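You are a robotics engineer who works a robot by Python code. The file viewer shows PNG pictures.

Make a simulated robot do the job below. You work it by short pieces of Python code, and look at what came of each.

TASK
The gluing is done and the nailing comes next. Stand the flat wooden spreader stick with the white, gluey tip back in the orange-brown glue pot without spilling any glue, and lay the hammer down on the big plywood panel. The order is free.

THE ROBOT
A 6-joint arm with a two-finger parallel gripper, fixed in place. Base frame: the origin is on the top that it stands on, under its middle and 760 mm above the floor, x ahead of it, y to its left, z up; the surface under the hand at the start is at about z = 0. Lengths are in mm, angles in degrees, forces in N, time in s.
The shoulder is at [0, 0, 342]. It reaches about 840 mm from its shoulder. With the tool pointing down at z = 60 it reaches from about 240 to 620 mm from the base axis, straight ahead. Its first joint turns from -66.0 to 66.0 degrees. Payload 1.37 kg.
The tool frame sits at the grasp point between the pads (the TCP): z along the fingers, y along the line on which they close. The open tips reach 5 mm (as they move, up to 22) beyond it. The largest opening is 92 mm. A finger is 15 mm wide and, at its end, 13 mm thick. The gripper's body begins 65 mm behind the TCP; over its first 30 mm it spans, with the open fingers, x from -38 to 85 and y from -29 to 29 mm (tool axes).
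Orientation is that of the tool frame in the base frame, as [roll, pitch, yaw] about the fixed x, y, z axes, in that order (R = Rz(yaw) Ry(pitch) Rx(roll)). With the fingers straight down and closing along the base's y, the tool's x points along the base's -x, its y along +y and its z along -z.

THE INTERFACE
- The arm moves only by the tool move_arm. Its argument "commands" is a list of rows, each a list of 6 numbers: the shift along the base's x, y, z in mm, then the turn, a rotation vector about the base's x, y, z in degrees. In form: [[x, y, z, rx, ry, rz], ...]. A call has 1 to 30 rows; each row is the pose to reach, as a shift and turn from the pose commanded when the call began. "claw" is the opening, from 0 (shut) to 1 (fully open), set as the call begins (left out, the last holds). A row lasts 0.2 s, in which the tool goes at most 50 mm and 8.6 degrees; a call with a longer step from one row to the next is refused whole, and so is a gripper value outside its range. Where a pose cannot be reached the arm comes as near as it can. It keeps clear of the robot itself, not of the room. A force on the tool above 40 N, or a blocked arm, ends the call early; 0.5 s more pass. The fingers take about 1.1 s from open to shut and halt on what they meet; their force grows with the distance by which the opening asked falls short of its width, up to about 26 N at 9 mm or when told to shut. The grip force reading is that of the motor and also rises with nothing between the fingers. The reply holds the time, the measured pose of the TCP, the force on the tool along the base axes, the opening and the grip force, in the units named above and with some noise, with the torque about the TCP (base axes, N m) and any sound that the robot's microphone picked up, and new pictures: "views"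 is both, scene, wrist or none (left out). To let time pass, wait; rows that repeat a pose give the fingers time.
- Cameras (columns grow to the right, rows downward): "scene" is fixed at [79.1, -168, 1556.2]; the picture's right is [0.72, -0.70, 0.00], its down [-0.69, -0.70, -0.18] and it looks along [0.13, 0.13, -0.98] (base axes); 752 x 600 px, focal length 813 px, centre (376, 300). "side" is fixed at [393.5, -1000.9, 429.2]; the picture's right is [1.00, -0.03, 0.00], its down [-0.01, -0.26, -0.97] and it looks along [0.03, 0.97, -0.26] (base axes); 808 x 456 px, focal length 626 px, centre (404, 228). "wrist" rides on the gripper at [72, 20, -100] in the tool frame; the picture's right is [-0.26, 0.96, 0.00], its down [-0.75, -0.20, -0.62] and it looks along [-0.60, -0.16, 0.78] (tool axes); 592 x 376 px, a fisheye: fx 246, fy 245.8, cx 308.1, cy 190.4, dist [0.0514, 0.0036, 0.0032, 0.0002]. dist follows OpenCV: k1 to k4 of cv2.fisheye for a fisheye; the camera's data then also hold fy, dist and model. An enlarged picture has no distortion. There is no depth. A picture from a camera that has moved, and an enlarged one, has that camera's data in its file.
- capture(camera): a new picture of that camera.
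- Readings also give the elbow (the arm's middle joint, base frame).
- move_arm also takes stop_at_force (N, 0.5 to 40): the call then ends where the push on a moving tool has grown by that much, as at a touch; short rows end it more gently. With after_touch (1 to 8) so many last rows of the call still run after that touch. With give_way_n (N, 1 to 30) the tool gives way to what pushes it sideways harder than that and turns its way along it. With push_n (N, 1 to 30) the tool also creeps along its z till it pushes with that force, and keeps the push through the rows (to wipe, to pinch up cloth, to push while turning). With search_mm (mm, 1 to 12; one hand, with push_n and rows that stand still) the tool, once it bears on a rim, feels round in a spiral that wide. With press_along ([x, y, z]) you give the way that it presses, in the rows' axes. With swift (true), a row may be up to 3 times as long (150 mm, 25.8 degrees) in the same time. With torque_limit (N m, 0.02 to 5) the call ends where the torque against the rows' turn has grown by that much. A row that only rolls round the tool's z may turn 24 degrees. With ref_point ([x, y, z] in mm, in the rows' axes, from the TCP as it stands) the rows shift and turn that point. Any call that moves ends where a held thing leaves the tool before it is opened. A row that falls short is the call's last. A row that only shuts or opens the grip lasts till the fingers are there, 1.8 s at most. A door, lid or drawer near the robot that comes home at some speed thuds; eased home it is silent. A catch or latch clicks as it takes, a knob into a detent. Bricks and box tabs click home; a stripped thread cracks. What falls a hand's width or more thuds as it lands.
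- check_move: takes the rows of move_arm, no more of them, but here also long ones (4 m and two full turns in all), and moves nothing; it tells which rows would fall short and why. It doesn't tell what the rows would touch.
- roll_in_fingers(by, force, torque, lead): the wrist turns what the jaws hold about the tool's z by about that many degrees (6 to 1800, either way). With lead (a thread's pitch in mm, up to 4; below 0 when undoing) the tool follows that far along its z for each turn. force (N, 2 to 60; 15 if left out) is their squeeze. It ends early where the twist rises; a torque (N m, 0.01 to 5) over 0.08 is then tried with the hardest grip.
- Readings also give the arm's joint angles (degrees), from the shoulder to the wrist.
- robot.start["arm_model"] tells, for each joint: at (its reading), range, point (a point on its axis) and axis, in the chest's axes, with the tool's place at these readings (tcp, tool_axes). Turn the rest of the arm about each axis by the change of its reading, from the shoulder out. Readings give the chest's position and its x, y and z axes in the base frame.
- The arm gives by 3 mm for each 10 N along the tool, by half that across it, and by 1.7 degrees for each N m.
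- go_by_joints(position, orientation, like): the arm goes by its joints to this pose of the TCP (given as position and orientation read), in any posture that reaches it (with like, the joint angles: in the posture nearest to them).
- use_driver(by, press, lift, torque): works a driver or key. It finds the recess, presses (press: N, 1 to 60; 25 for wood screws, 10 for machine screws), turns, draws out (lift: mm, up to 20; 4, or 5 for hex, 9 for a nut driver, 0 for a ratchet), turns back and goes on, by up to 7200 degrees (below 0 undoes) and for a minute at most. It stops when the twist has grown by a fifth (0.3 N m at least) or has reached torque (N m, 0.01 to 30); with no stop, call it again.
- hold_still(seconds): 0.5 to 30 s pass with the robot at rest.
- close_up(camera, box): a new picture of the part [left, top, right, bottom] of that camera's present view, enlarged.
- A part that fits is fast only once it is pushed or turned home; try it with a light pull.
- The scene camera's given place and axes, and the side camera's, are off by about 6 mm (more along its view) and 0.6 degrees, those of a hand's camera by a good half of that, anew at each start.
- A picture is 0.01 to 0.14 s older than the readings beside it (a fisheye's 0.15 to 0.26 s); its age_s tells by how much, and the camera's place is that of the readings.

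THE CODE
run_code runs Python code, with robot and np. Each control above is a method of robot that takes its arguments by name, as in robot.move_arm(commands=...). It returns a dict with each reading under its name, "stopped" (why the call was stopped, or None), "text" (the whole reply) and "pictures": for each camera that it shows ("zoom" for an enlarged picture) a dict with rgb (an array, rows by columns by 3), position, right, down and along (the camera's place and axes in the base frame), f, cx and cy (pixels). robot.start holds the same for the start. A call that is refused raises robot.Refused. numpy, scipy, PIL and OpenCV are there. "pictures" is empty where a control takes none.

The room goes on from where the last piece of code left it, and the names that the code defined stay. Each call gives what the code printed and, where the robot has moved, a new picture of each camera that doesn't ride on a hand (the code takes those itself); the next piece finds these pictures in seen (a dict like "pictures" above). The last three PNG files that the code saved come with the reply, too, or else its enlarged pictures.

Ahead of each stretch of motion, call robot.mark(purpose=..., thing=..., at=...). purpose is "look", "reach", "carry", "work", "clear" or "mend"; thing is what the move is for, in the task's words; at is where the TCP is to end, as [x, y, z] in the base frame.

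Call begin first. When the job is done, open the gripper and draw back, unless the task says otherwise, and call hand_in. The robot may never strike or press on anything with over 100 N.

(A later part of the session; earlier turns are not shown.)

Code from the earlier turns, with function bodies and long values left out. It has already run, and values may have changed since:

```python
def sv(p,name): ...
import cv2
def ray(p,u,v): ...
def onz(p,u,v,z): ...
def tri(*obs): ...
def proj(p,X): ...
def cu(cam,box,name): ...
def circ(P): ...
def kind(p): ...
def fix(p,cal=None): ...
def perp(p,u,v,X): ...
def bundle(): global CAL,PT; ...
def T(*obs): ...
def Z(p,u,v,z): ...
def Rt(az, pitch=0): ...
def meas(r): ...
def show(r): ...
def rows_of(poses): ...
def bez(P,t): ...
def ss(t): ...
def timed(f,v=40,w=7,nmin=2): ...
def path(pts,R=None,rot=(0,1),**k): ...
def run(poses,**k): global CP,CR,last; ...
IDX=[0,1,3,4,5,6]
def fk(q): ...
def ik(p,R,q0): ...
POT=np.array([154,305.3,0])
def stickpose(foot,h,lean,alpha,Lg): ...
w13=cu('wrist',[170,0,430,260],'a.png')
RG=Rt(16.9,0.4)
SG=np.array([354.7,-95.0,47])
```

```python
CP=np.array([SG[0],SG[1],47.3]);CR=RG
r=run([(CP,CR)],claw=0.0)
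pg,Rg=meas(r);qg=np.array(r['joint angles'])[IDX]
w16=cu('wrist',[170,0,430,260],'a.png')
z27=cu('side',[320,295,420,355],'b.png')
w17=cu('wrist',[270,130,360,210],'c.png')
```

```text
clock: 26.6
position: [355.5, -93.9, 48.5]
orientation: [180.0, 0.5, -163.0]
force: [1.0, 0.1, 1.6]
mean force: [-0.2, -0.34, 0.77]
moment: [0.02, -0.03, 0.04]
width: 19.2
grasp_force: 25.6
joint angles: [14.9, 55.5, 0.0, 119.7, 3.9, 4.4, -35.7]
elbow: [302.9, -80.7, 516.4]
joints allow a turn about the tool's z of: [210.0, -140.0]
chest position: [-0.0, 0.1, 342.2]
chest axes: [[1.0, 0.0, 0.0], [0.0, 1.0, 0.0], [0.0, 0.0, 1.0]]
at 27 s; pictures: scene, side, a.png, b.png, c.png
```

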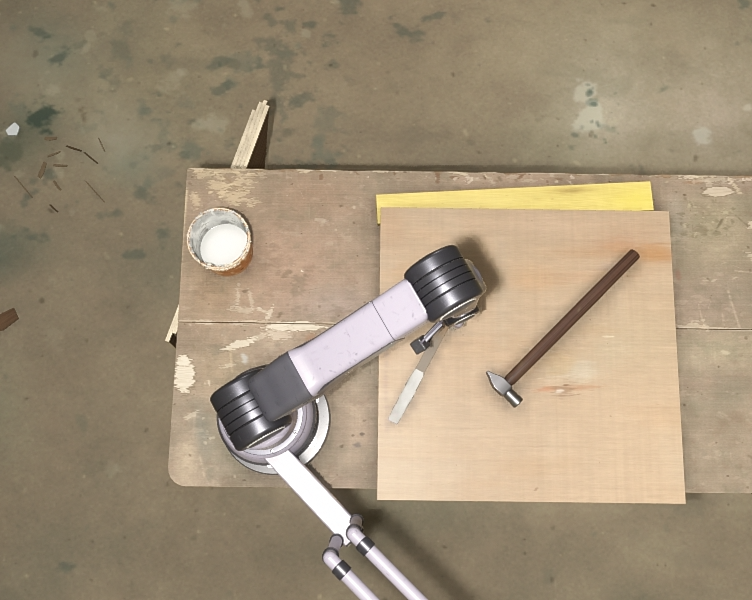

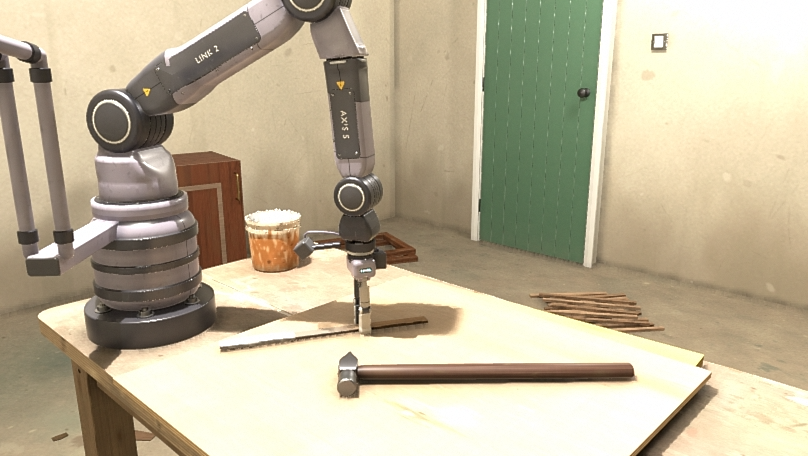

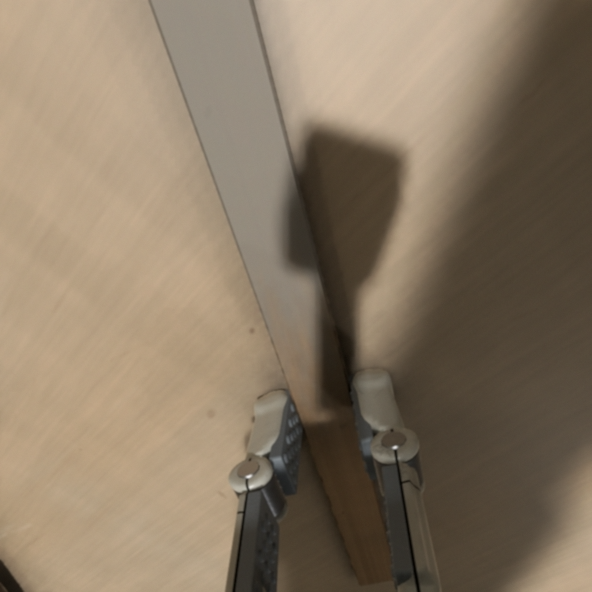

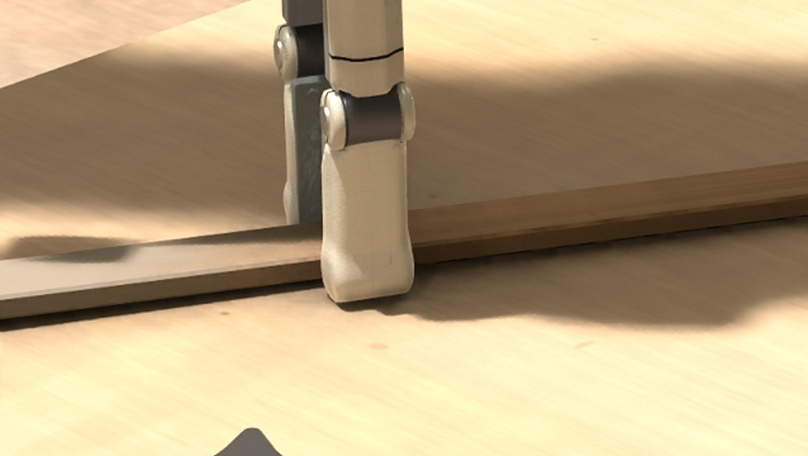

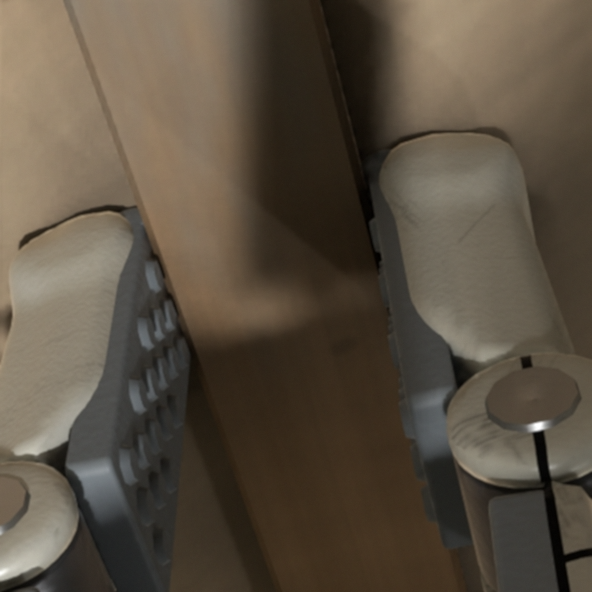

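```python
robot.mark(purpose='carry',thing='spreader stick',at=[147,386,176])
r=run(path([[SG[0],SG[1],75]],v=10))
w18=cu('wrist',[170,0,430,260],'a.png')
z28=cu('side',[200,260,450,370],'b.png')
w19=cu('wrist',[270,130,360,210],'c.png')
```

```text
clock: 28.1
position: [354.5, -95.0, 74.6]
orientation: [180.0, 0.6, -163.2]
force: [0.0, -0.6, -0.4]
moment: [0.01, -0.01, -0.03]
width: 19.2
grasp_force: 25.6
joint angles: [15.1, 51.0, 0.0, 121.4, 2.5, 7.2, -34.5]
elbow: [288.0, -76.7, 542.7]
joints allow a turn about the tool's z of: [210.0, -140.0]
chest position: [-0.0, 0.1, 342.2]
chest axes: [[1.0, 0.0, 0.0], [0.0, 1.0, 0.0], [0.0, 0.0, 1.0]]
at 28 s; pictures: scene, side, a.png, b.png, c.png
```

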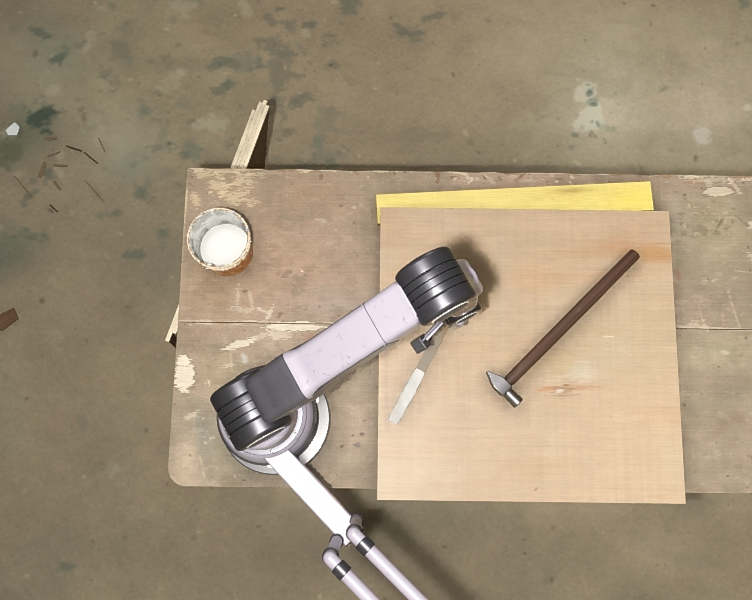

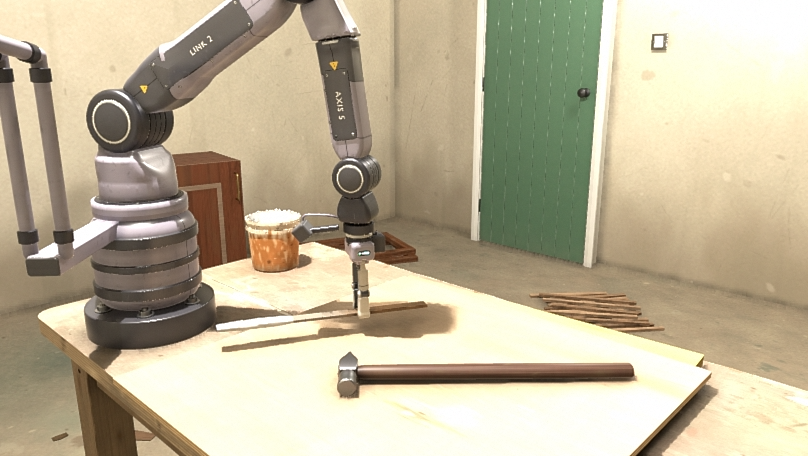

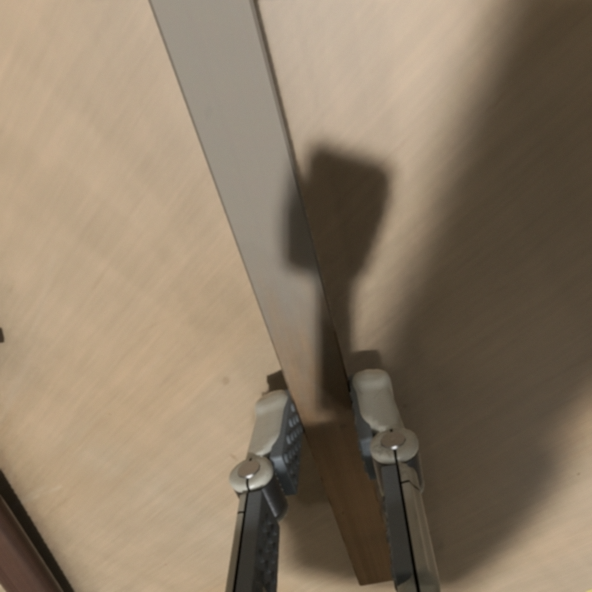

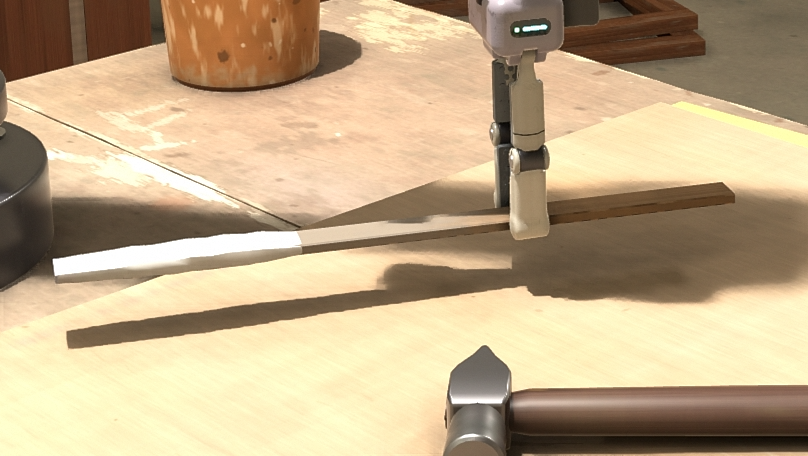

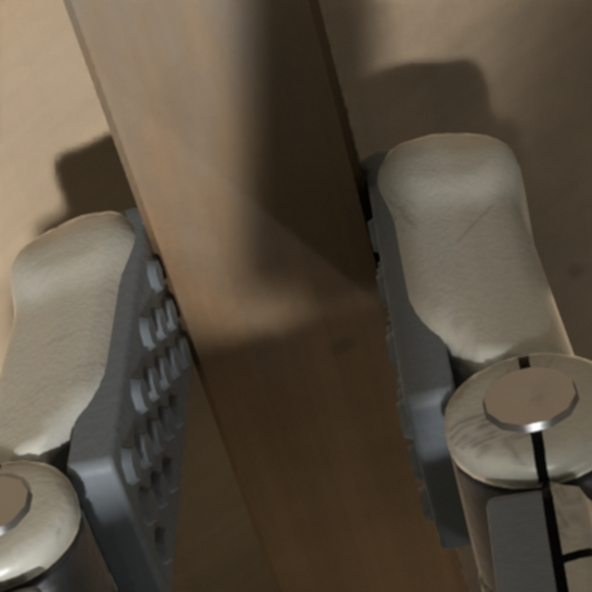

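```python
z29=cu('scene',[370,380,430,440],'a.png')
q0=np.array(last['joint angles'])[IDX]
print(fk(q0)[0])
H=95
hv=np.array([np.cos(np.radians(H)),np.sin(np.radians(H)),0])
p1,R1=stickpose(POT-hv*5+[0,0,160],H,35,0,212)
q1=ik(p1,R1,np.array([-58,17,134,-60,-35,31.]));print(p1,R1.as_euler('xyz',degrees=True),q1.round(1))
for t in np.linspace(0,1,15):
    q=q0+(q1-q0)*t;p,R=fk(q);tip=p+R.apply([212,0,18])
    print(q.round(0),p.round(0),'tip',tip.round(0),'r',np.hypot(*tip[:2]).round(0),'dpot',np.linalg.norm((tip-POT)[:2]).round(0))
ps=timed(lambda t:fk(q0+(q1-q0)*t),v=35,w=6)
print(len(ps),robot.check_move(commands=rows_of(ps)))
```

```text
[354.12124306 -94.38276421  74.93106097]
[145.22997608 405.54183213 344.8449739 ] [-180.   55.  -85.] [-57.2  14.9 133.8 -63.1 -34.2  34.5]
[ 15.  51. 121.   2.   7. -34.] [354. -94.  75.] tip [ 151. -156.   55.] r 217.0 dpot 461.0
[ 10.  48. 122.  -2.   4. -30.] [375. -66.  91.] tip [ 181. -145.   57.] r 232.0 dpot 451.0
[  5.  46. 123.  -7.   1. -25.] [393. -33. 108.] tip [ 209. -129.   60.] r 246.0 dpot 438.0
[ -0.  43. 124. -12.  -2. -20.] [407.   4. 126.] tip [ 237. -107.   63.] r 260.0 dpot 421.0
[ -6.  41. 125. -16.  -5. -15.] [416.  45. 145.] tip [262. -79.  67.] r 274.0 dpot 399.0
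[-11.  38. 126. -21.  -8. -10.] [419.  89. 165.] tip [283. -46.  72.] r 287.0 dpot 374.0
[-16.  36. 127. -26. -11.  -5.] [416. 134. 185.] tip [300.  -8.  78.] r 300.0 dpot 345.0
[-21.  33. 128. -30. -14.  -0.] [405. 181. 206.] tip [309.  34.  85.] r 311.0 dpot 312.0
[-26.  30. 128. -35. -16.   5.] [387. 226. 227.] tip [311.  79.  93.] r 321.0 dpot 276.0
[-31.  28. 129. -40. -19.  10.] [361. 269. 248.] tip [305. 124. 102.] r 329.0 dpot 236.0
[-37.  25. 130. -44. -22.  15.] [329. 308. 269.] tip [290. 169. 113.] r 336.0 dpot 193.0
[-42.  23. 131. -49. -25.  20.] [290. 343. 289.] tip [267. 210. 124.] r 340.0 dpot 148.0
[-47.  20. 132. -54. -28.  25.] [245. 371. 309.] tip [236. 247. 136.] r 342.0 dpot 100.0
[-52.  17. 133. -58. -31.  30.] [197. 392. 327.] tip [198. 277. 148.] r 341.0 dpot 52.0
[-57.  15. 134. -63. -34.  34.] [145. 406. 345.] tip [155. 299. 161.] r 337.0 dpot 6.0
23 {'stopped': None, 'text': 'every row is in reach', 'every row is in reach': '', 'pictures': {}}
at 28 s; pictures: scene, side, a.png
```

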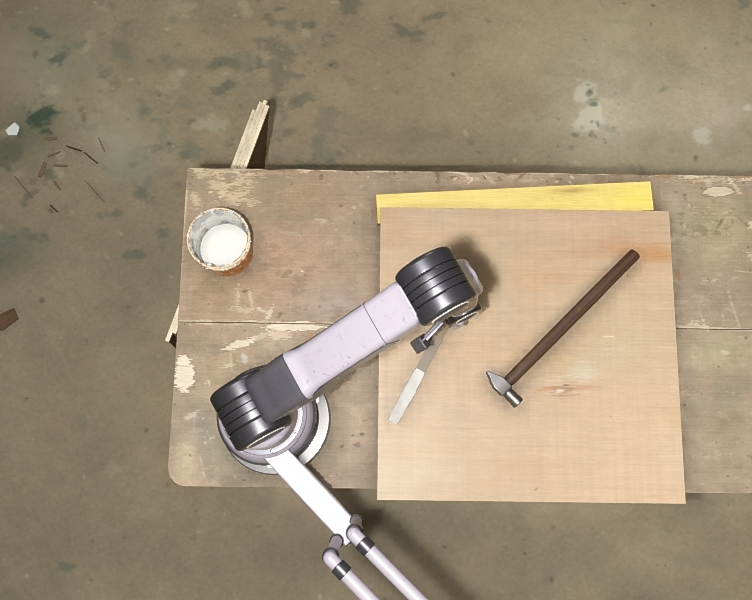

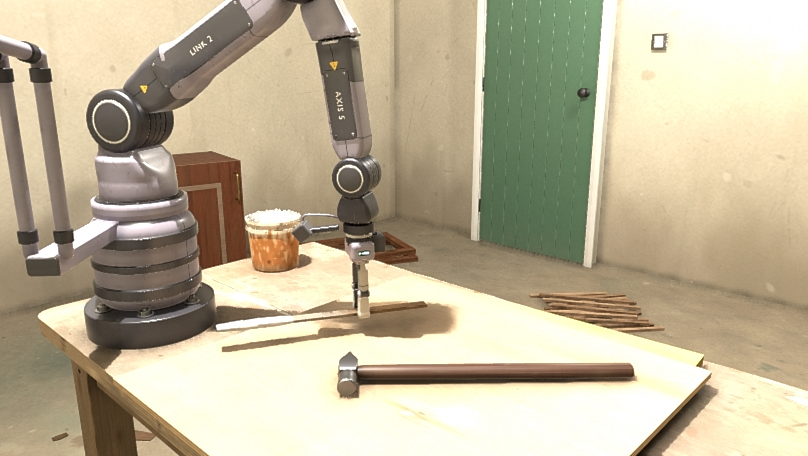

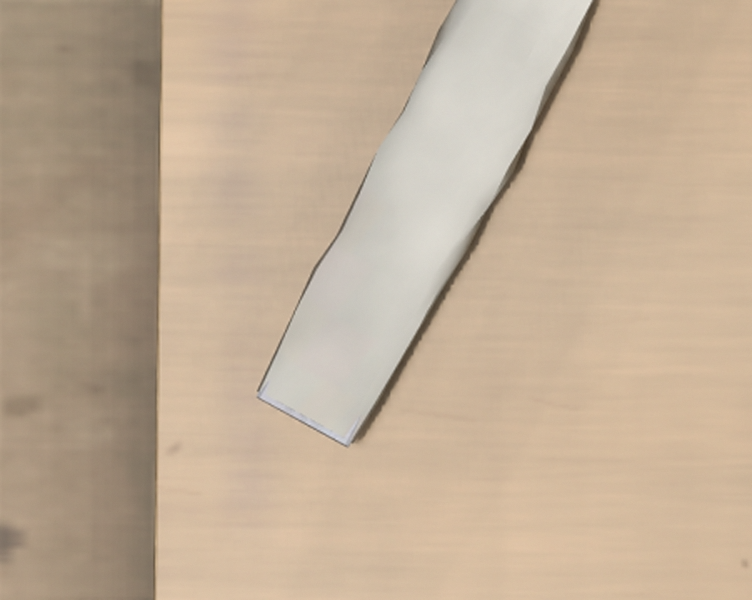

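```python
p,R=meas(last)
a=T((z29,348,445),(z28,56,275));b=T((z29,259,396),(z28,54,259));print(a,b)
TT=R.inv().apply((a[0]+b[0])/2-[0,0,2.2]-p);print('tip in tool',TT)
def qpath(t):
    q=q0+(q1-q0)*t
    q[1]=q0[1]+(q1[1]-q0[1])*(1-(1-t)**1.7)
    s=np.clip((t-.15)/.85,0,1);s=s*s*(2-s)*.5+s*.5
    d=q0[3]+(q1[3]-q0[3])*s-q[3];q[3]+=d;q[5]-=d
    return q
for t in np.linspace(0,1,11):
    q=qpath(t);p,R=fk(q);tip=p+R.apply(TT)
    print(q.round(0),p.round(0),'tip',tip.round(0),'dpot',np.linalg.norm((tip-POT)[:2]).round(0),R.as_euler('xyz',degrees=True).round(0))
ps=timed(lambda t:fk(qpath(t)),v=35,w=6)
ins=[stickpose(POT-hv*20+[0,0,80],H,35,0,212),stickpose(POT-hv*35+[0,0,12],H,35,0,212),stickpose(POT-hv*42+[0,0,5],H,41,0,212)]
print(len(ps),robot.check_move(commands=rows_of(ps+ins))['text'])
```

```text
(array([ 153.3, -165.9,   61. ]), [0.3, 0.3]) (array([ 147.9, -148.2,   60.9]), [0.2, 0.2])
tip in tool [213.28616017  -0.46809142  13.61726002]
[ 15.  51. 121.   2.   7. -34.] [354. -94.  75.] tip [ 150. -157.   59.] dpot 462.0 [ 180.    1. -163.]
[  8.  45. 123.   2.   3. -34.] [392. -54. 114.] tip [ 202. -141.   71.] dpot 449.0 [-175.    8. -156.]
[  1.  40. 124.   0.  -1. -32.] [420.  -5. 153.] tip [ 249. -114.   85.] dpot 430.0 [-171.   15. -148.]
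[ -7.  35. 125.  -5.  -5. -26.] [435.  52. 191.] tip [290. -75. 100.] dpot 404.0 [-167.   22. -140.]
[-14.  30. 126. -12.  -9. -19.] [437. 114. 228.] tip [322. -25. 114.] dpot 371.0 [-163.   29. -131.]
[-21.  26. 128. -20. -14. -10.] [423. 179. 262.] tip [340.  35. 129.] dpot 328.0 [-161.   35. -122.]
[-28.  22. 129. -28. -18.  -2.] [393. 243. 292.] tip [340. 101. 141.] dpot 276.0 [-161.   41. -112.]
[-36.  20. 130. -37. -22.   8.] [347. 302. 316.] tip [320. 168. 152.] dpot 216.0 [-162.   47. -103.]
[-43.  17. 131. -46. -26.  17.] [288. 350. 333.] tip [280. 226. 159.] dpot 149.0 [-166.   51.  -95.]
[-50.  16. 133. -55. -30.  26.] [219. 385. 343.] tip [223. 271. 163.] dpot 78.0 [-172.   54.  -89.]
[-57.  15. 134. -63. -34.  34.] [145. 406. 345.] tip [155. 295. 162.] dpot 11.0 [-180.   55.  -85.]
24 every row is in reach
at 28 s; pictures: scene, side
```

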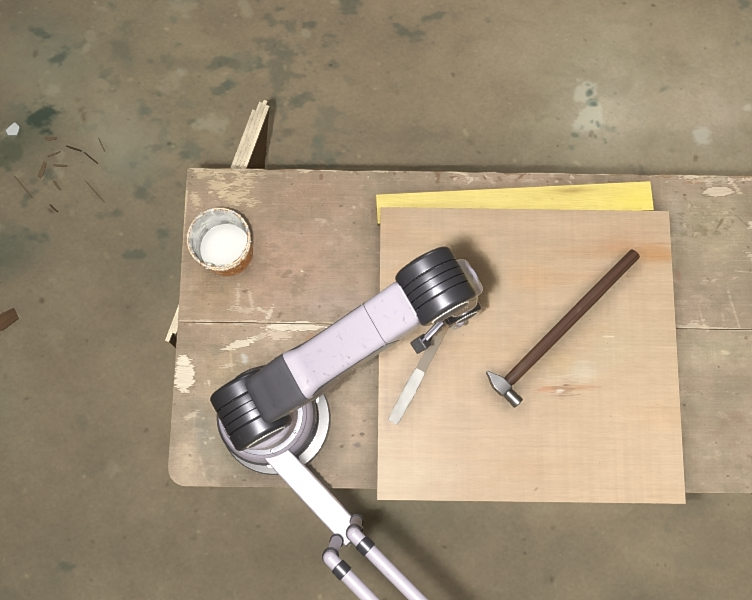

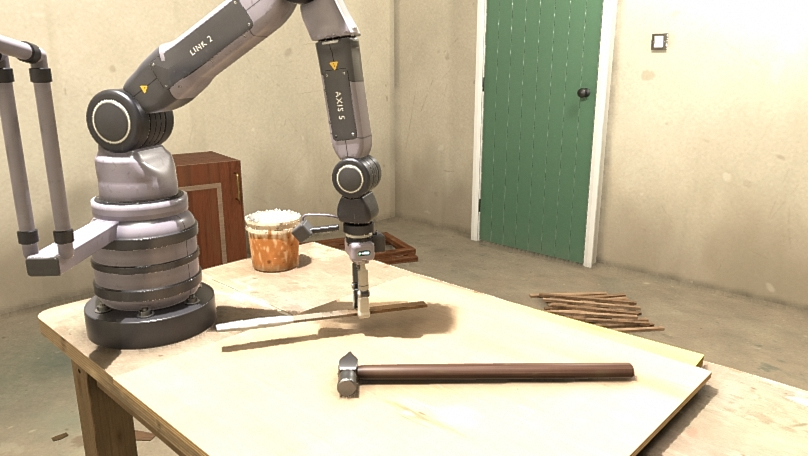

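```python
robot.mark(purpose='carry',thing='spreader stick',at=[147,388,177])
r=run(ps)
w20=cu('wrist',[170,0,430,260],'a.png')
z30=cu('side',[190,60,380,285],'b.png')
z31=cu('scene',[130,130,300,300],'c.png')
```

```text
clock: 33.4
position: [145.1, 408.2, 345.4]
orientation: [-179.9, 55.0, -84.9]
force: [0.5, -0.4, -0.4]
moment: [0.02, 0.0, 0.02]
width: 19.2
grasp_force: 26.0
joint angles: [-57.5, 15.0, 0.0, 133.5, -63.0, -33.9, 34.6]
elbow: [64.7, 100.6, 679.8]
joints allow a turn about the tool's z of: [130.0, -200.0]
chest position: [-0.0, 0.1, 342.2]
chest axes: [[1.0, 0.0, 0.0], [0.0, 1.0, 0.0], [0.0, 0.0, 1.0]]
at 33 s; pictures: scene, side, a.png, b.png, c.png
```

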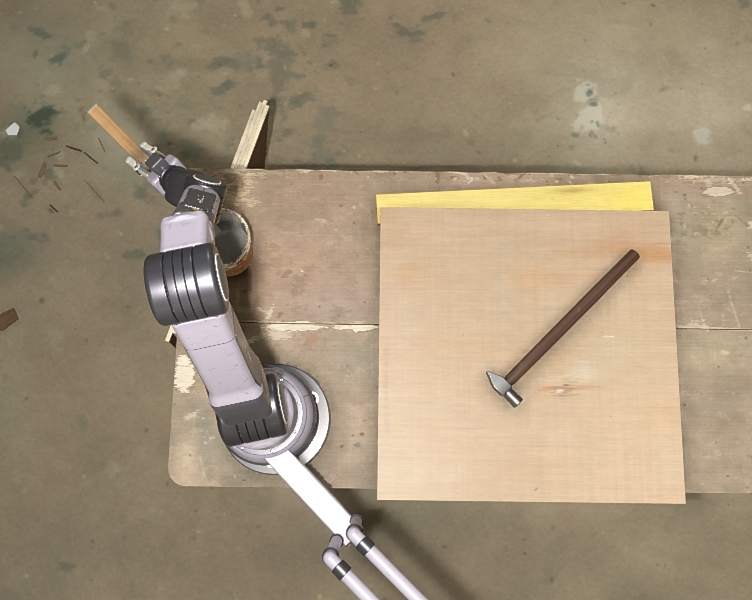

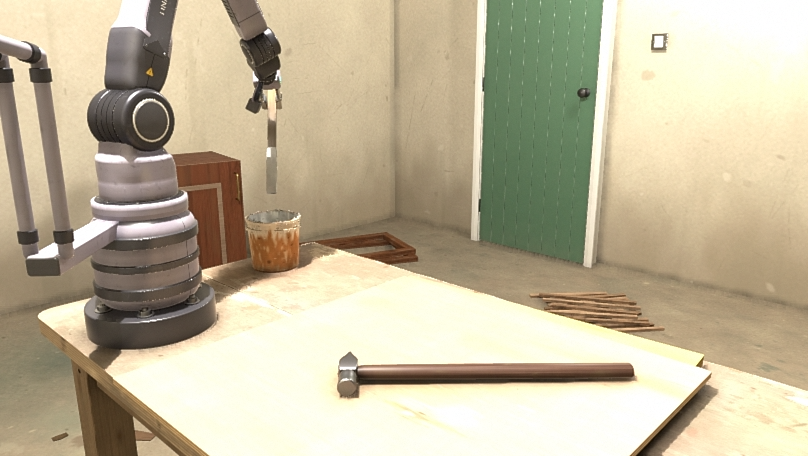

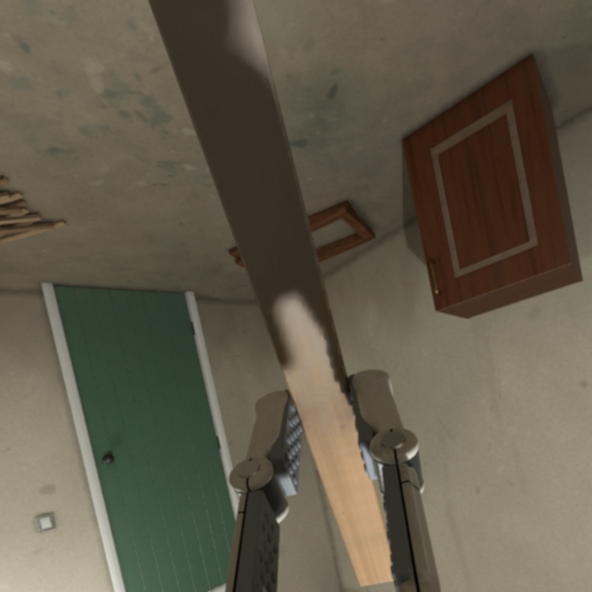

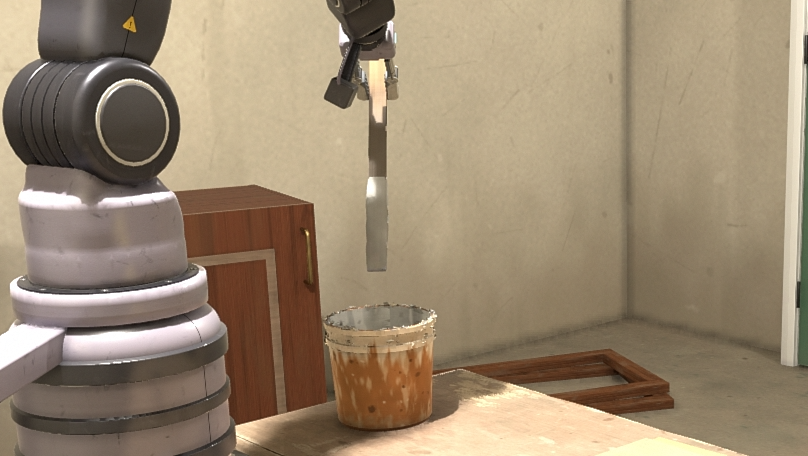

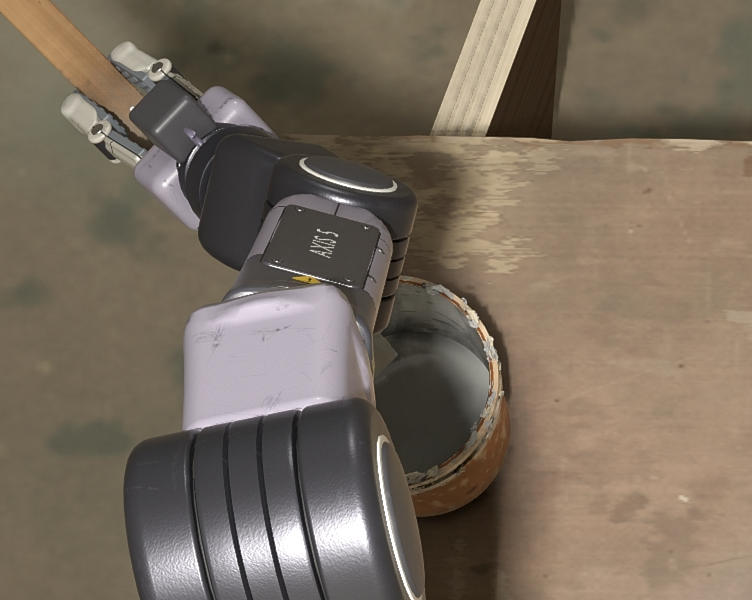

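```python
p,R=meas(last)
print('cmd',CP,CR.as_euler('xyz',degrees=True),'fk',fk(np.array(last['joint angles'])[IDX])[0])
print('tip pred',p+R.apply(TT),'corner',p+R.apply(TT+[0,-9.2,-2.2]))
print('corner seen',T((z30,387,271),(z31,398,356)))
z32=cu('side',[235,165,315,235],'a.png')
z33=cu('scene',[195,200,265,280],'b.png')
w21=cu('wrist',[60,0,460,10],'c.png')
print({a:b for a,b in w21.items() if a in('f','cx','cy')})
```

```text
cmd [145.22997608 405.54183213 344.8449739 ] [-180.   55.  -85.] fk [145.10878958 407.16465247 344.6347244 ]
tip pred [155.47335539 297.50189005 162.8761469 ] corner [164.79446318 296.51127671 164.14722306]
corner seen (array([165. , 295.2, 162.1]), [0.9, 0.9])
{'f': 197.2, 'cx': 422.7, 'cy': 422.7}
at 33 s; pictures: a.png, b.png, c.png
```

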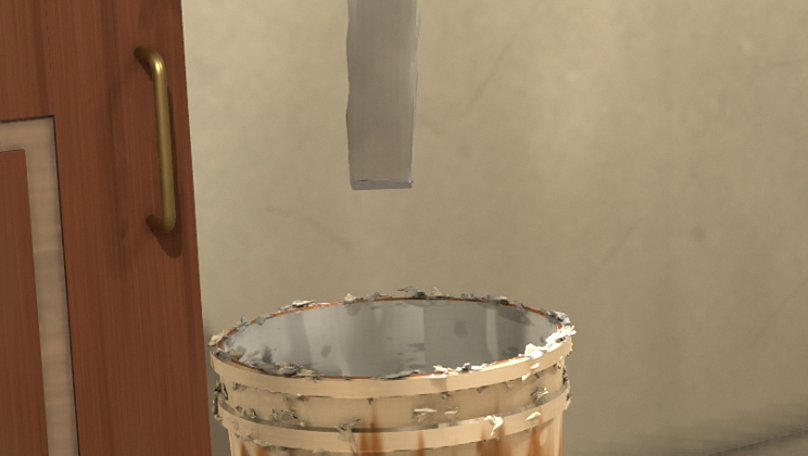

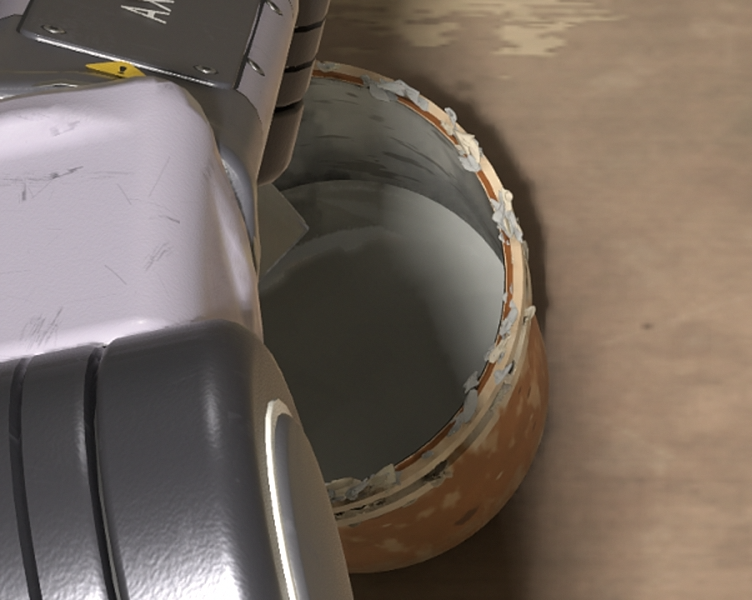

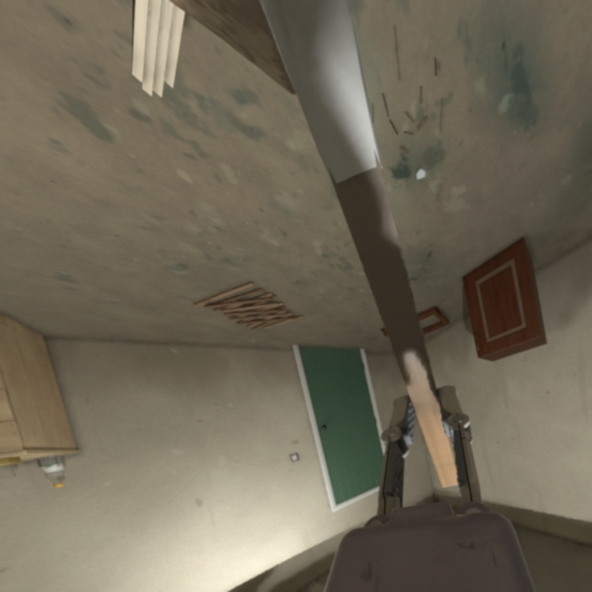

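```python
def sp(off,z,lean):
    R=Rt(H,90-(lean-1.2));foot=POT+hv*off+[0,0,z]
    return foot-R.apply(TT),R
o0=float((CP+CR.apply(TT)-POT)@hv);zz0=float((CP+CR.apply(TT))[2]);print(o0,zz0)
A=timed(lambda t:sp(o0+(-27-o0)*t,zz0+(50-zz0)*t,36.2),v=25)
B=[sp(*x) for x in [(-28.5,45,36.3),(-30,40,36.5),(-31.5,35,36.7),(-33,30,36.9),(-34.5,25,37.2),(-36,20,37.6),(-37,16,38),(-38,12.5,38.5),(-38.7,10,39),(-39.2,8,39.4),(-39.5,6.5,39.7),(-39.7,5.5,39.9)]]
print(robot.check_move(commands=rows_of(A+B))['text'],ik(*B[0],q1).round(0),ik(*B[5],q1).round(0),ik(*B[-1],q1).round(0),B[-1][0])
robot.mark(purpose='carry',thing='spreader stick',at=[float(x) for x in B[-1][0]])
r=run(A)
if not r['stopped']: r=run(B,stop_at_force=1.5)
p,R=meas(last);t=p+R.apply(TT);print('tip',t,(t-POT)@hv)
w22=cu('wrist',[170,0,430,260],'a.png')
z34=cu('side',[215,130,335,285],'b.png')
w23=cu('wrist',[160,0,360,10],'c.png')
```

```text
-10.556569648989484 162.32064030222378
every row is in reach [-55.  35. 141. -42. -52.   3.] [-55.  40. 141. -40. -54.  -1.] [-56.  43. 139. -38. -53.  -2.] [146.29729826 387.97153703 180.46909669]
clock: 35.1
position: [145.7, 389.7, 233.2]
orientation: [-179.8, 55.0, -85.0]
force: [0.2, 1.1, -0.4]
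moment: [0.04, 0.0, 0.01]
width: 19.2
grasp_force: 26.1
joint angles: [-55.4, 34.0, 0.0, 140.9, -41.9, -51.1, 4.1]
elbow: [128.4, 183.6, 622.1]
joints allow a turn about the tool's z of: [160.0, -170.0]
chest position: [-0.0, 0.1, 342.2]
chest axes: [[1.0, 0.0, 0.0], [0.0, 1.0, 0.0], [0.0, 0.0, 1.0]]
clock: 38.1
position: [146.2, 388.3, 180.7]
orientation: [179.8, 51.2, -85.3]
force: [-0.7, 0.0, 0.2]
moment: [0.0, 0.03, 0.0]
width: 19.2
grasp_force: 25.7
joint angles: [-55.9, 42.7, 0.0, 139.1, -38.3, -52.7, -1.3]
elbow: [152.2, 218.0, 583.2]
joints allow a turn about the tool's z of: [170.0, -170.0]
chest position: [-0.0, 0.1, 342.2]
chest axes: [[1.0, 0.0, 0.0], [0.0, 1.0, 0.0], [0.0, 0.0, 1.0]]
tip [156.70022156 265.71590518   5.94439911] -39.66880520517941
at 38 s; pictures: scene, side, a.png, b.png, c.png
```

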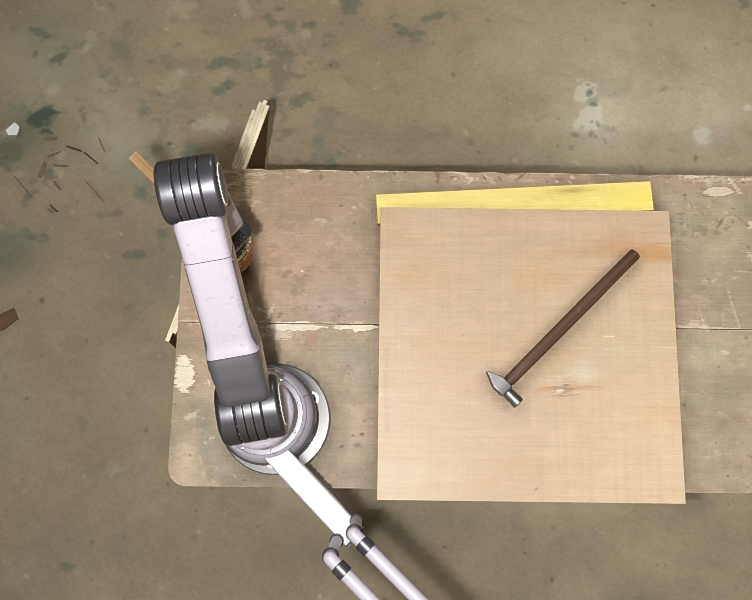

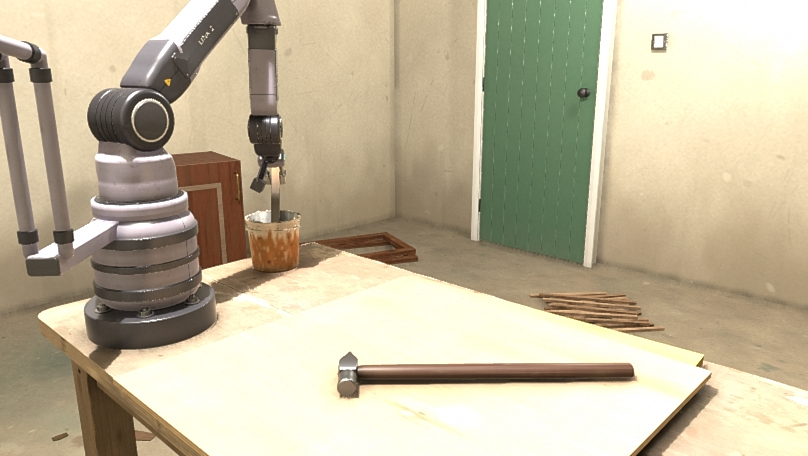

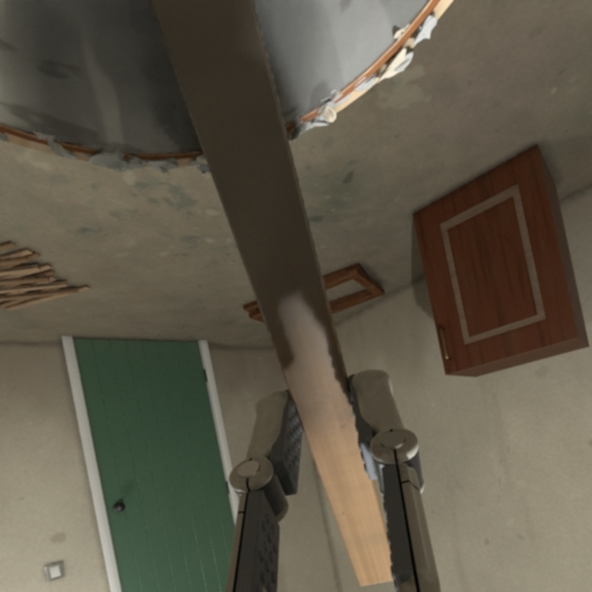

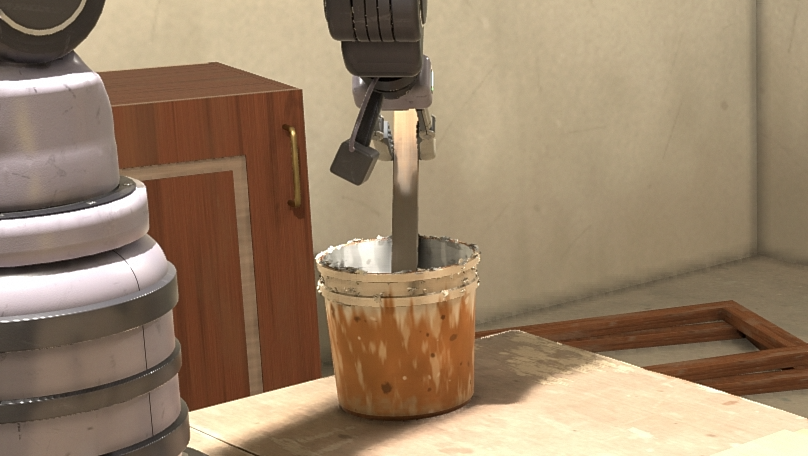

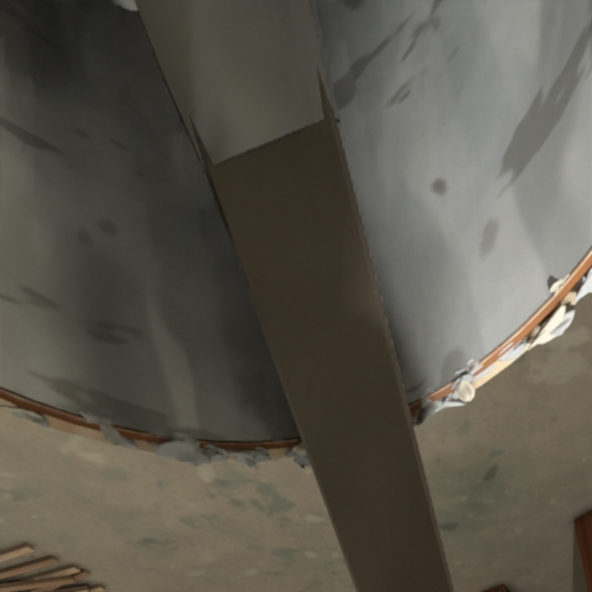

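```python
pts=[Z(w23,u,v,110) for u,v in [(0,388),(70,415),(150,434),(230,442),(295,438),(412,403),(490,355),(545,305),(590,252)]]
print(circ(pts))
p,R=meas(last)
for X in pts[4:6]:
    x=R.inv().apply(X-p);print(X,x.round(1),'underside',18+(13.6-18)*x[0]/213+2.2)
print(np.abs(w22['rgb'][540:590,340:400].astype(int)-w20['rgb'][540:590,340:400]).mean())
```

```text
(array([151.6, 304.4]), np.float64(54.0))
[160.6 357.5 110. ] [ 75.1 -11.9  19.4] underside 18.649195540945218
[138.8 356.7 110. ] [74.5  9.9 20.3] underside 18.661996433579457
8.198333333333334
at 38 s; pictures: none, as the robot has not moved
```

```python
robot.mark(purpose='clear',thing='spreader stick',at=[float(x) for x in CP])
r=run([(CP,CR)],claw=0.6)
w24=cu('wrist',[170,0,430,260],'a.png')
z35=cu('side',[215,130,335,285],'b.png')
PE=np.array([245,325,335.]);RE=Rt(H-17,48)
ps=path([CP-hv*28+[0,0,40],CP-hv*25+[0,0,110],PE],RE,rot=(.35,1),v=30)
q=np.array(last['joint angles'])[IDX]
for p,R in ps: q=ik(p,R,q);print(p.round(0),q.round(0))
print(robot.check_move(commands=rows_of(ps))['text'])
```

```text
clock: 39.0
position: [146.2, 388.3, 180.7]
orientation: [179.7, 51.3, -85.3]
force: [0.2, 0.4, 0.7]
mean force: [0.14, 0.22, -0.02]
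moment: [-0.01, 0.04, 0.02]
width: 55.3
grasp_force: 0.0
joint angles: [-55.9, 42.7, 0.0, 139.1, -38.3, -52.7, -1.3]
elbow: [152.2, 218.0, 583.2]
joints allow a turn about the tool's z of: [170.0, -170.0]
chest position: [-0.0, 0.1, 342.2]
chest axes: [[1.0, 0.0, 0.0], [0.0, 1.0, 0.0], [0.0, 0.0, 1.0]]
[147. 383. 188.] [-55.  41. 140. -39. -52.  -1.]
[148. 376. 204.] [-54.  38. 142. -41. -51.   0.]
[152. 367. 229.] [-53.  32. 143. -45. -48.   4.]
[159. 361. 254.] [-52.  27. 143. -46. -43.   9.]
[172. 354. 277.] [-51.  21. 143. -48. -38.  15.]
[188. 347. 297.] [-49.  17. 141. -53. -34.  22.]
[208. 340. 313.] [-46.  15. 139. -59. -31.  30.]
[226. 333. 325.] [-43.  13. 137. -66. -29.  37.]
[239. 328. 332.] [-42.  12. 136. -71. -28.  42.]
[245. 325. 335.] [-41.  12. 135. -73. -28.  44.]
every row is in reach
at 39 s; pictures: scene, side, a.png, b.png
```

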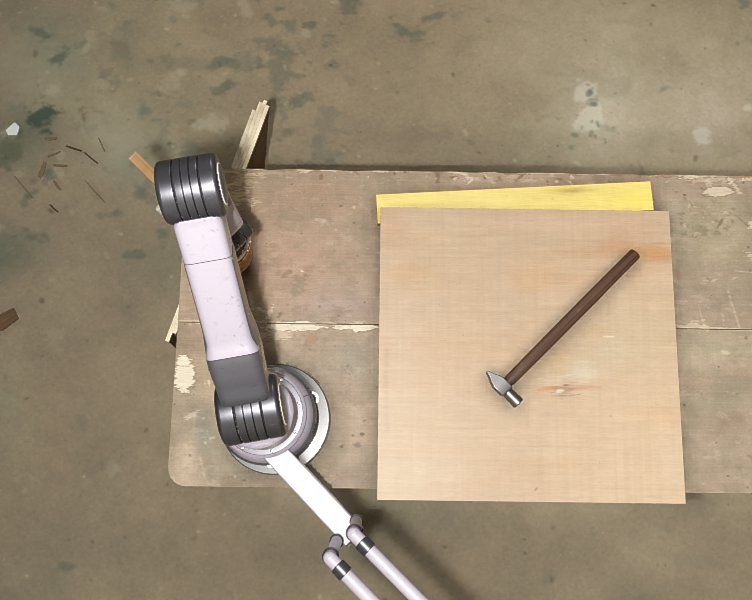

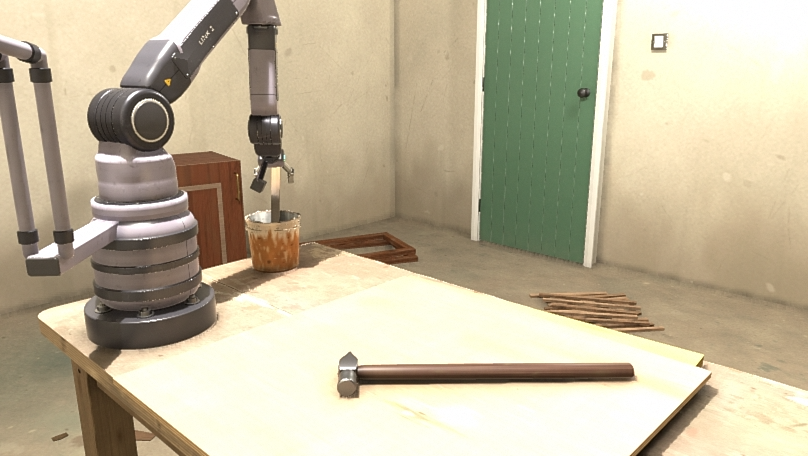

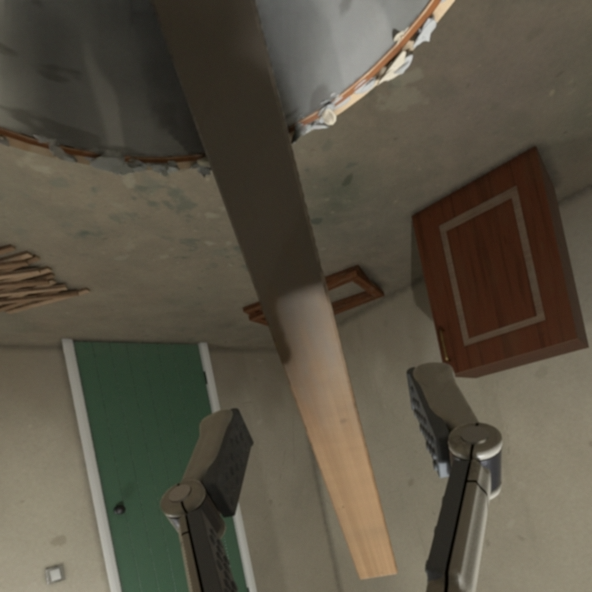

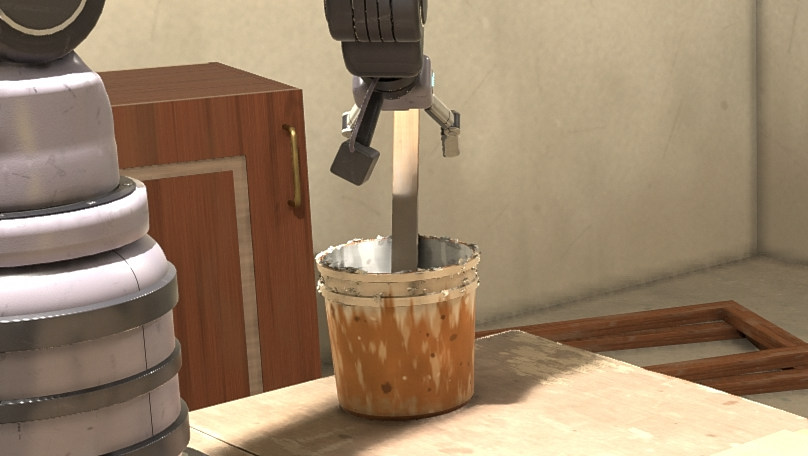

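```python
robot.mark(purpose='clear',thing='spreader stick',at=[float(x) for x in PE])
r=run(ps,claw=1.0)
z36=cu('scene',[110,130,290,295],'a.png')
robot.hold_still(seconds=2)
z37=cu('scene',[110,130,290,295],'a.png')
z38=cu('side',[215,125,335,285],'b.png')
z39=cu('scene',[440,200,700,430],'c.png')
g=lambda z:cv2.cvtColor(z['rgb'],cv2.COLOR_RGB2GRAY).astype(np.float32)
print('shift of stick end px',cv2.phaseCorrelate(g(z36)[60:180,90:220],g(z37)[60:180,90:220]))
```

```text
clock: 41.5
position: [246.8, 325.4, 332.5]
orientation: [179.6, 48.2, -102.3]
force: [0.4, -0.1, 0.5]
moment: [0.0, 0.0, 0.01]
width: 92.0
grasp_force: 0.0
joint angles: [-40.2, 12.8, 0.0, 135.0, -72.9, -28.7, 43.5]
elbow: [85.3, 70.9, 684.4]
joints allow a turn about the tool's z of: [130.0, -210.0]
chest position: [-0.0, 0.1, 342.2]
chest axes: [[1.0, 0.0, 0.0], [0.0, 1.0, 0.0], [0.0, 0.0, 1.0]]
shift of stick end px ((0.44140768004325537, -0.011266465764144584), 1.0525673757953409)
at 43 s; pictures: scene, side, a.png, b.png, c.png
```

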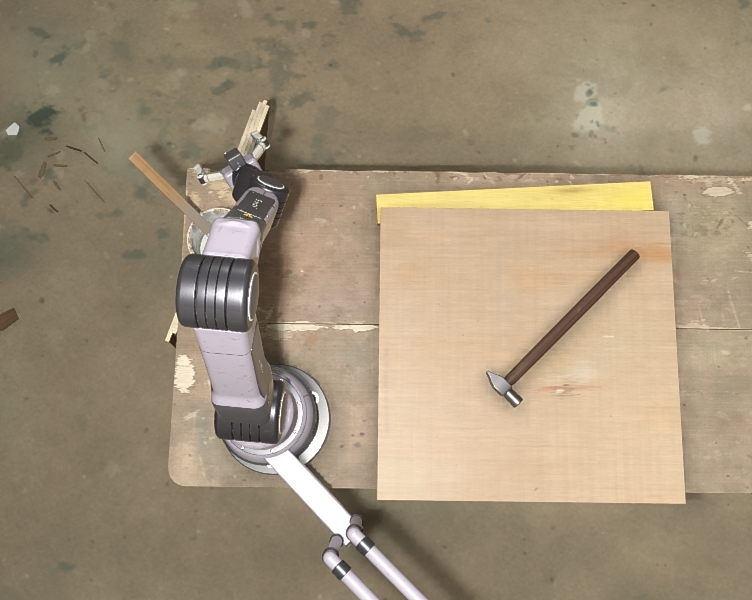

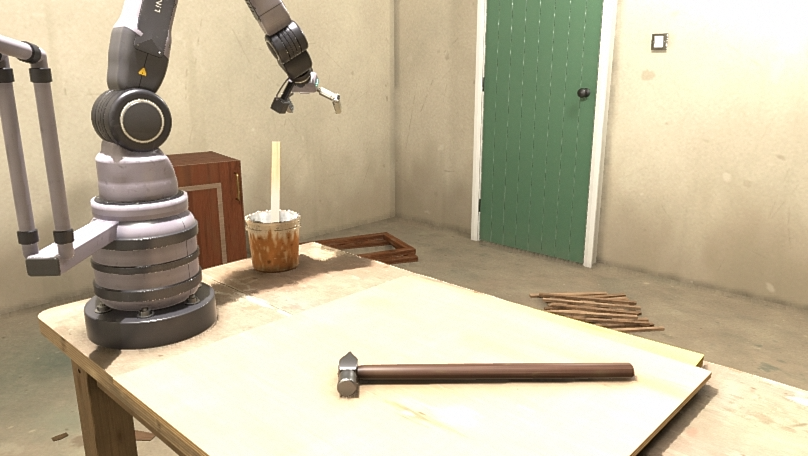

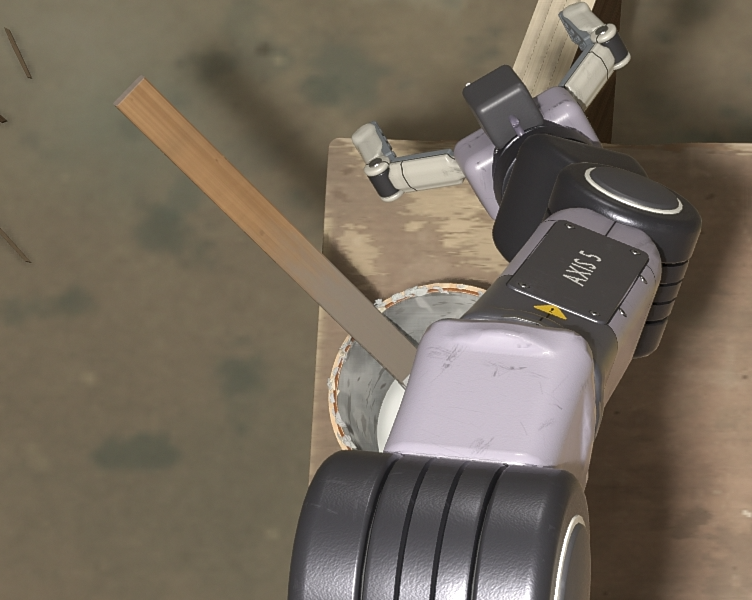

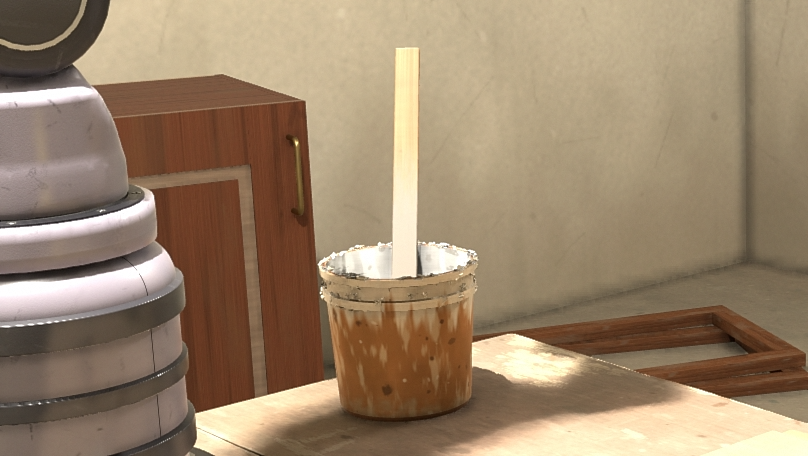

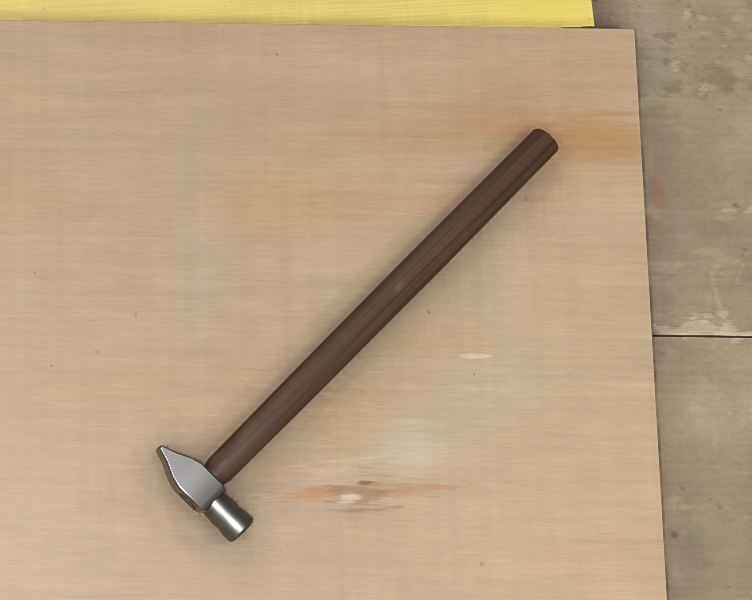

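Request:
hand_in()

```text
Handed in.
```

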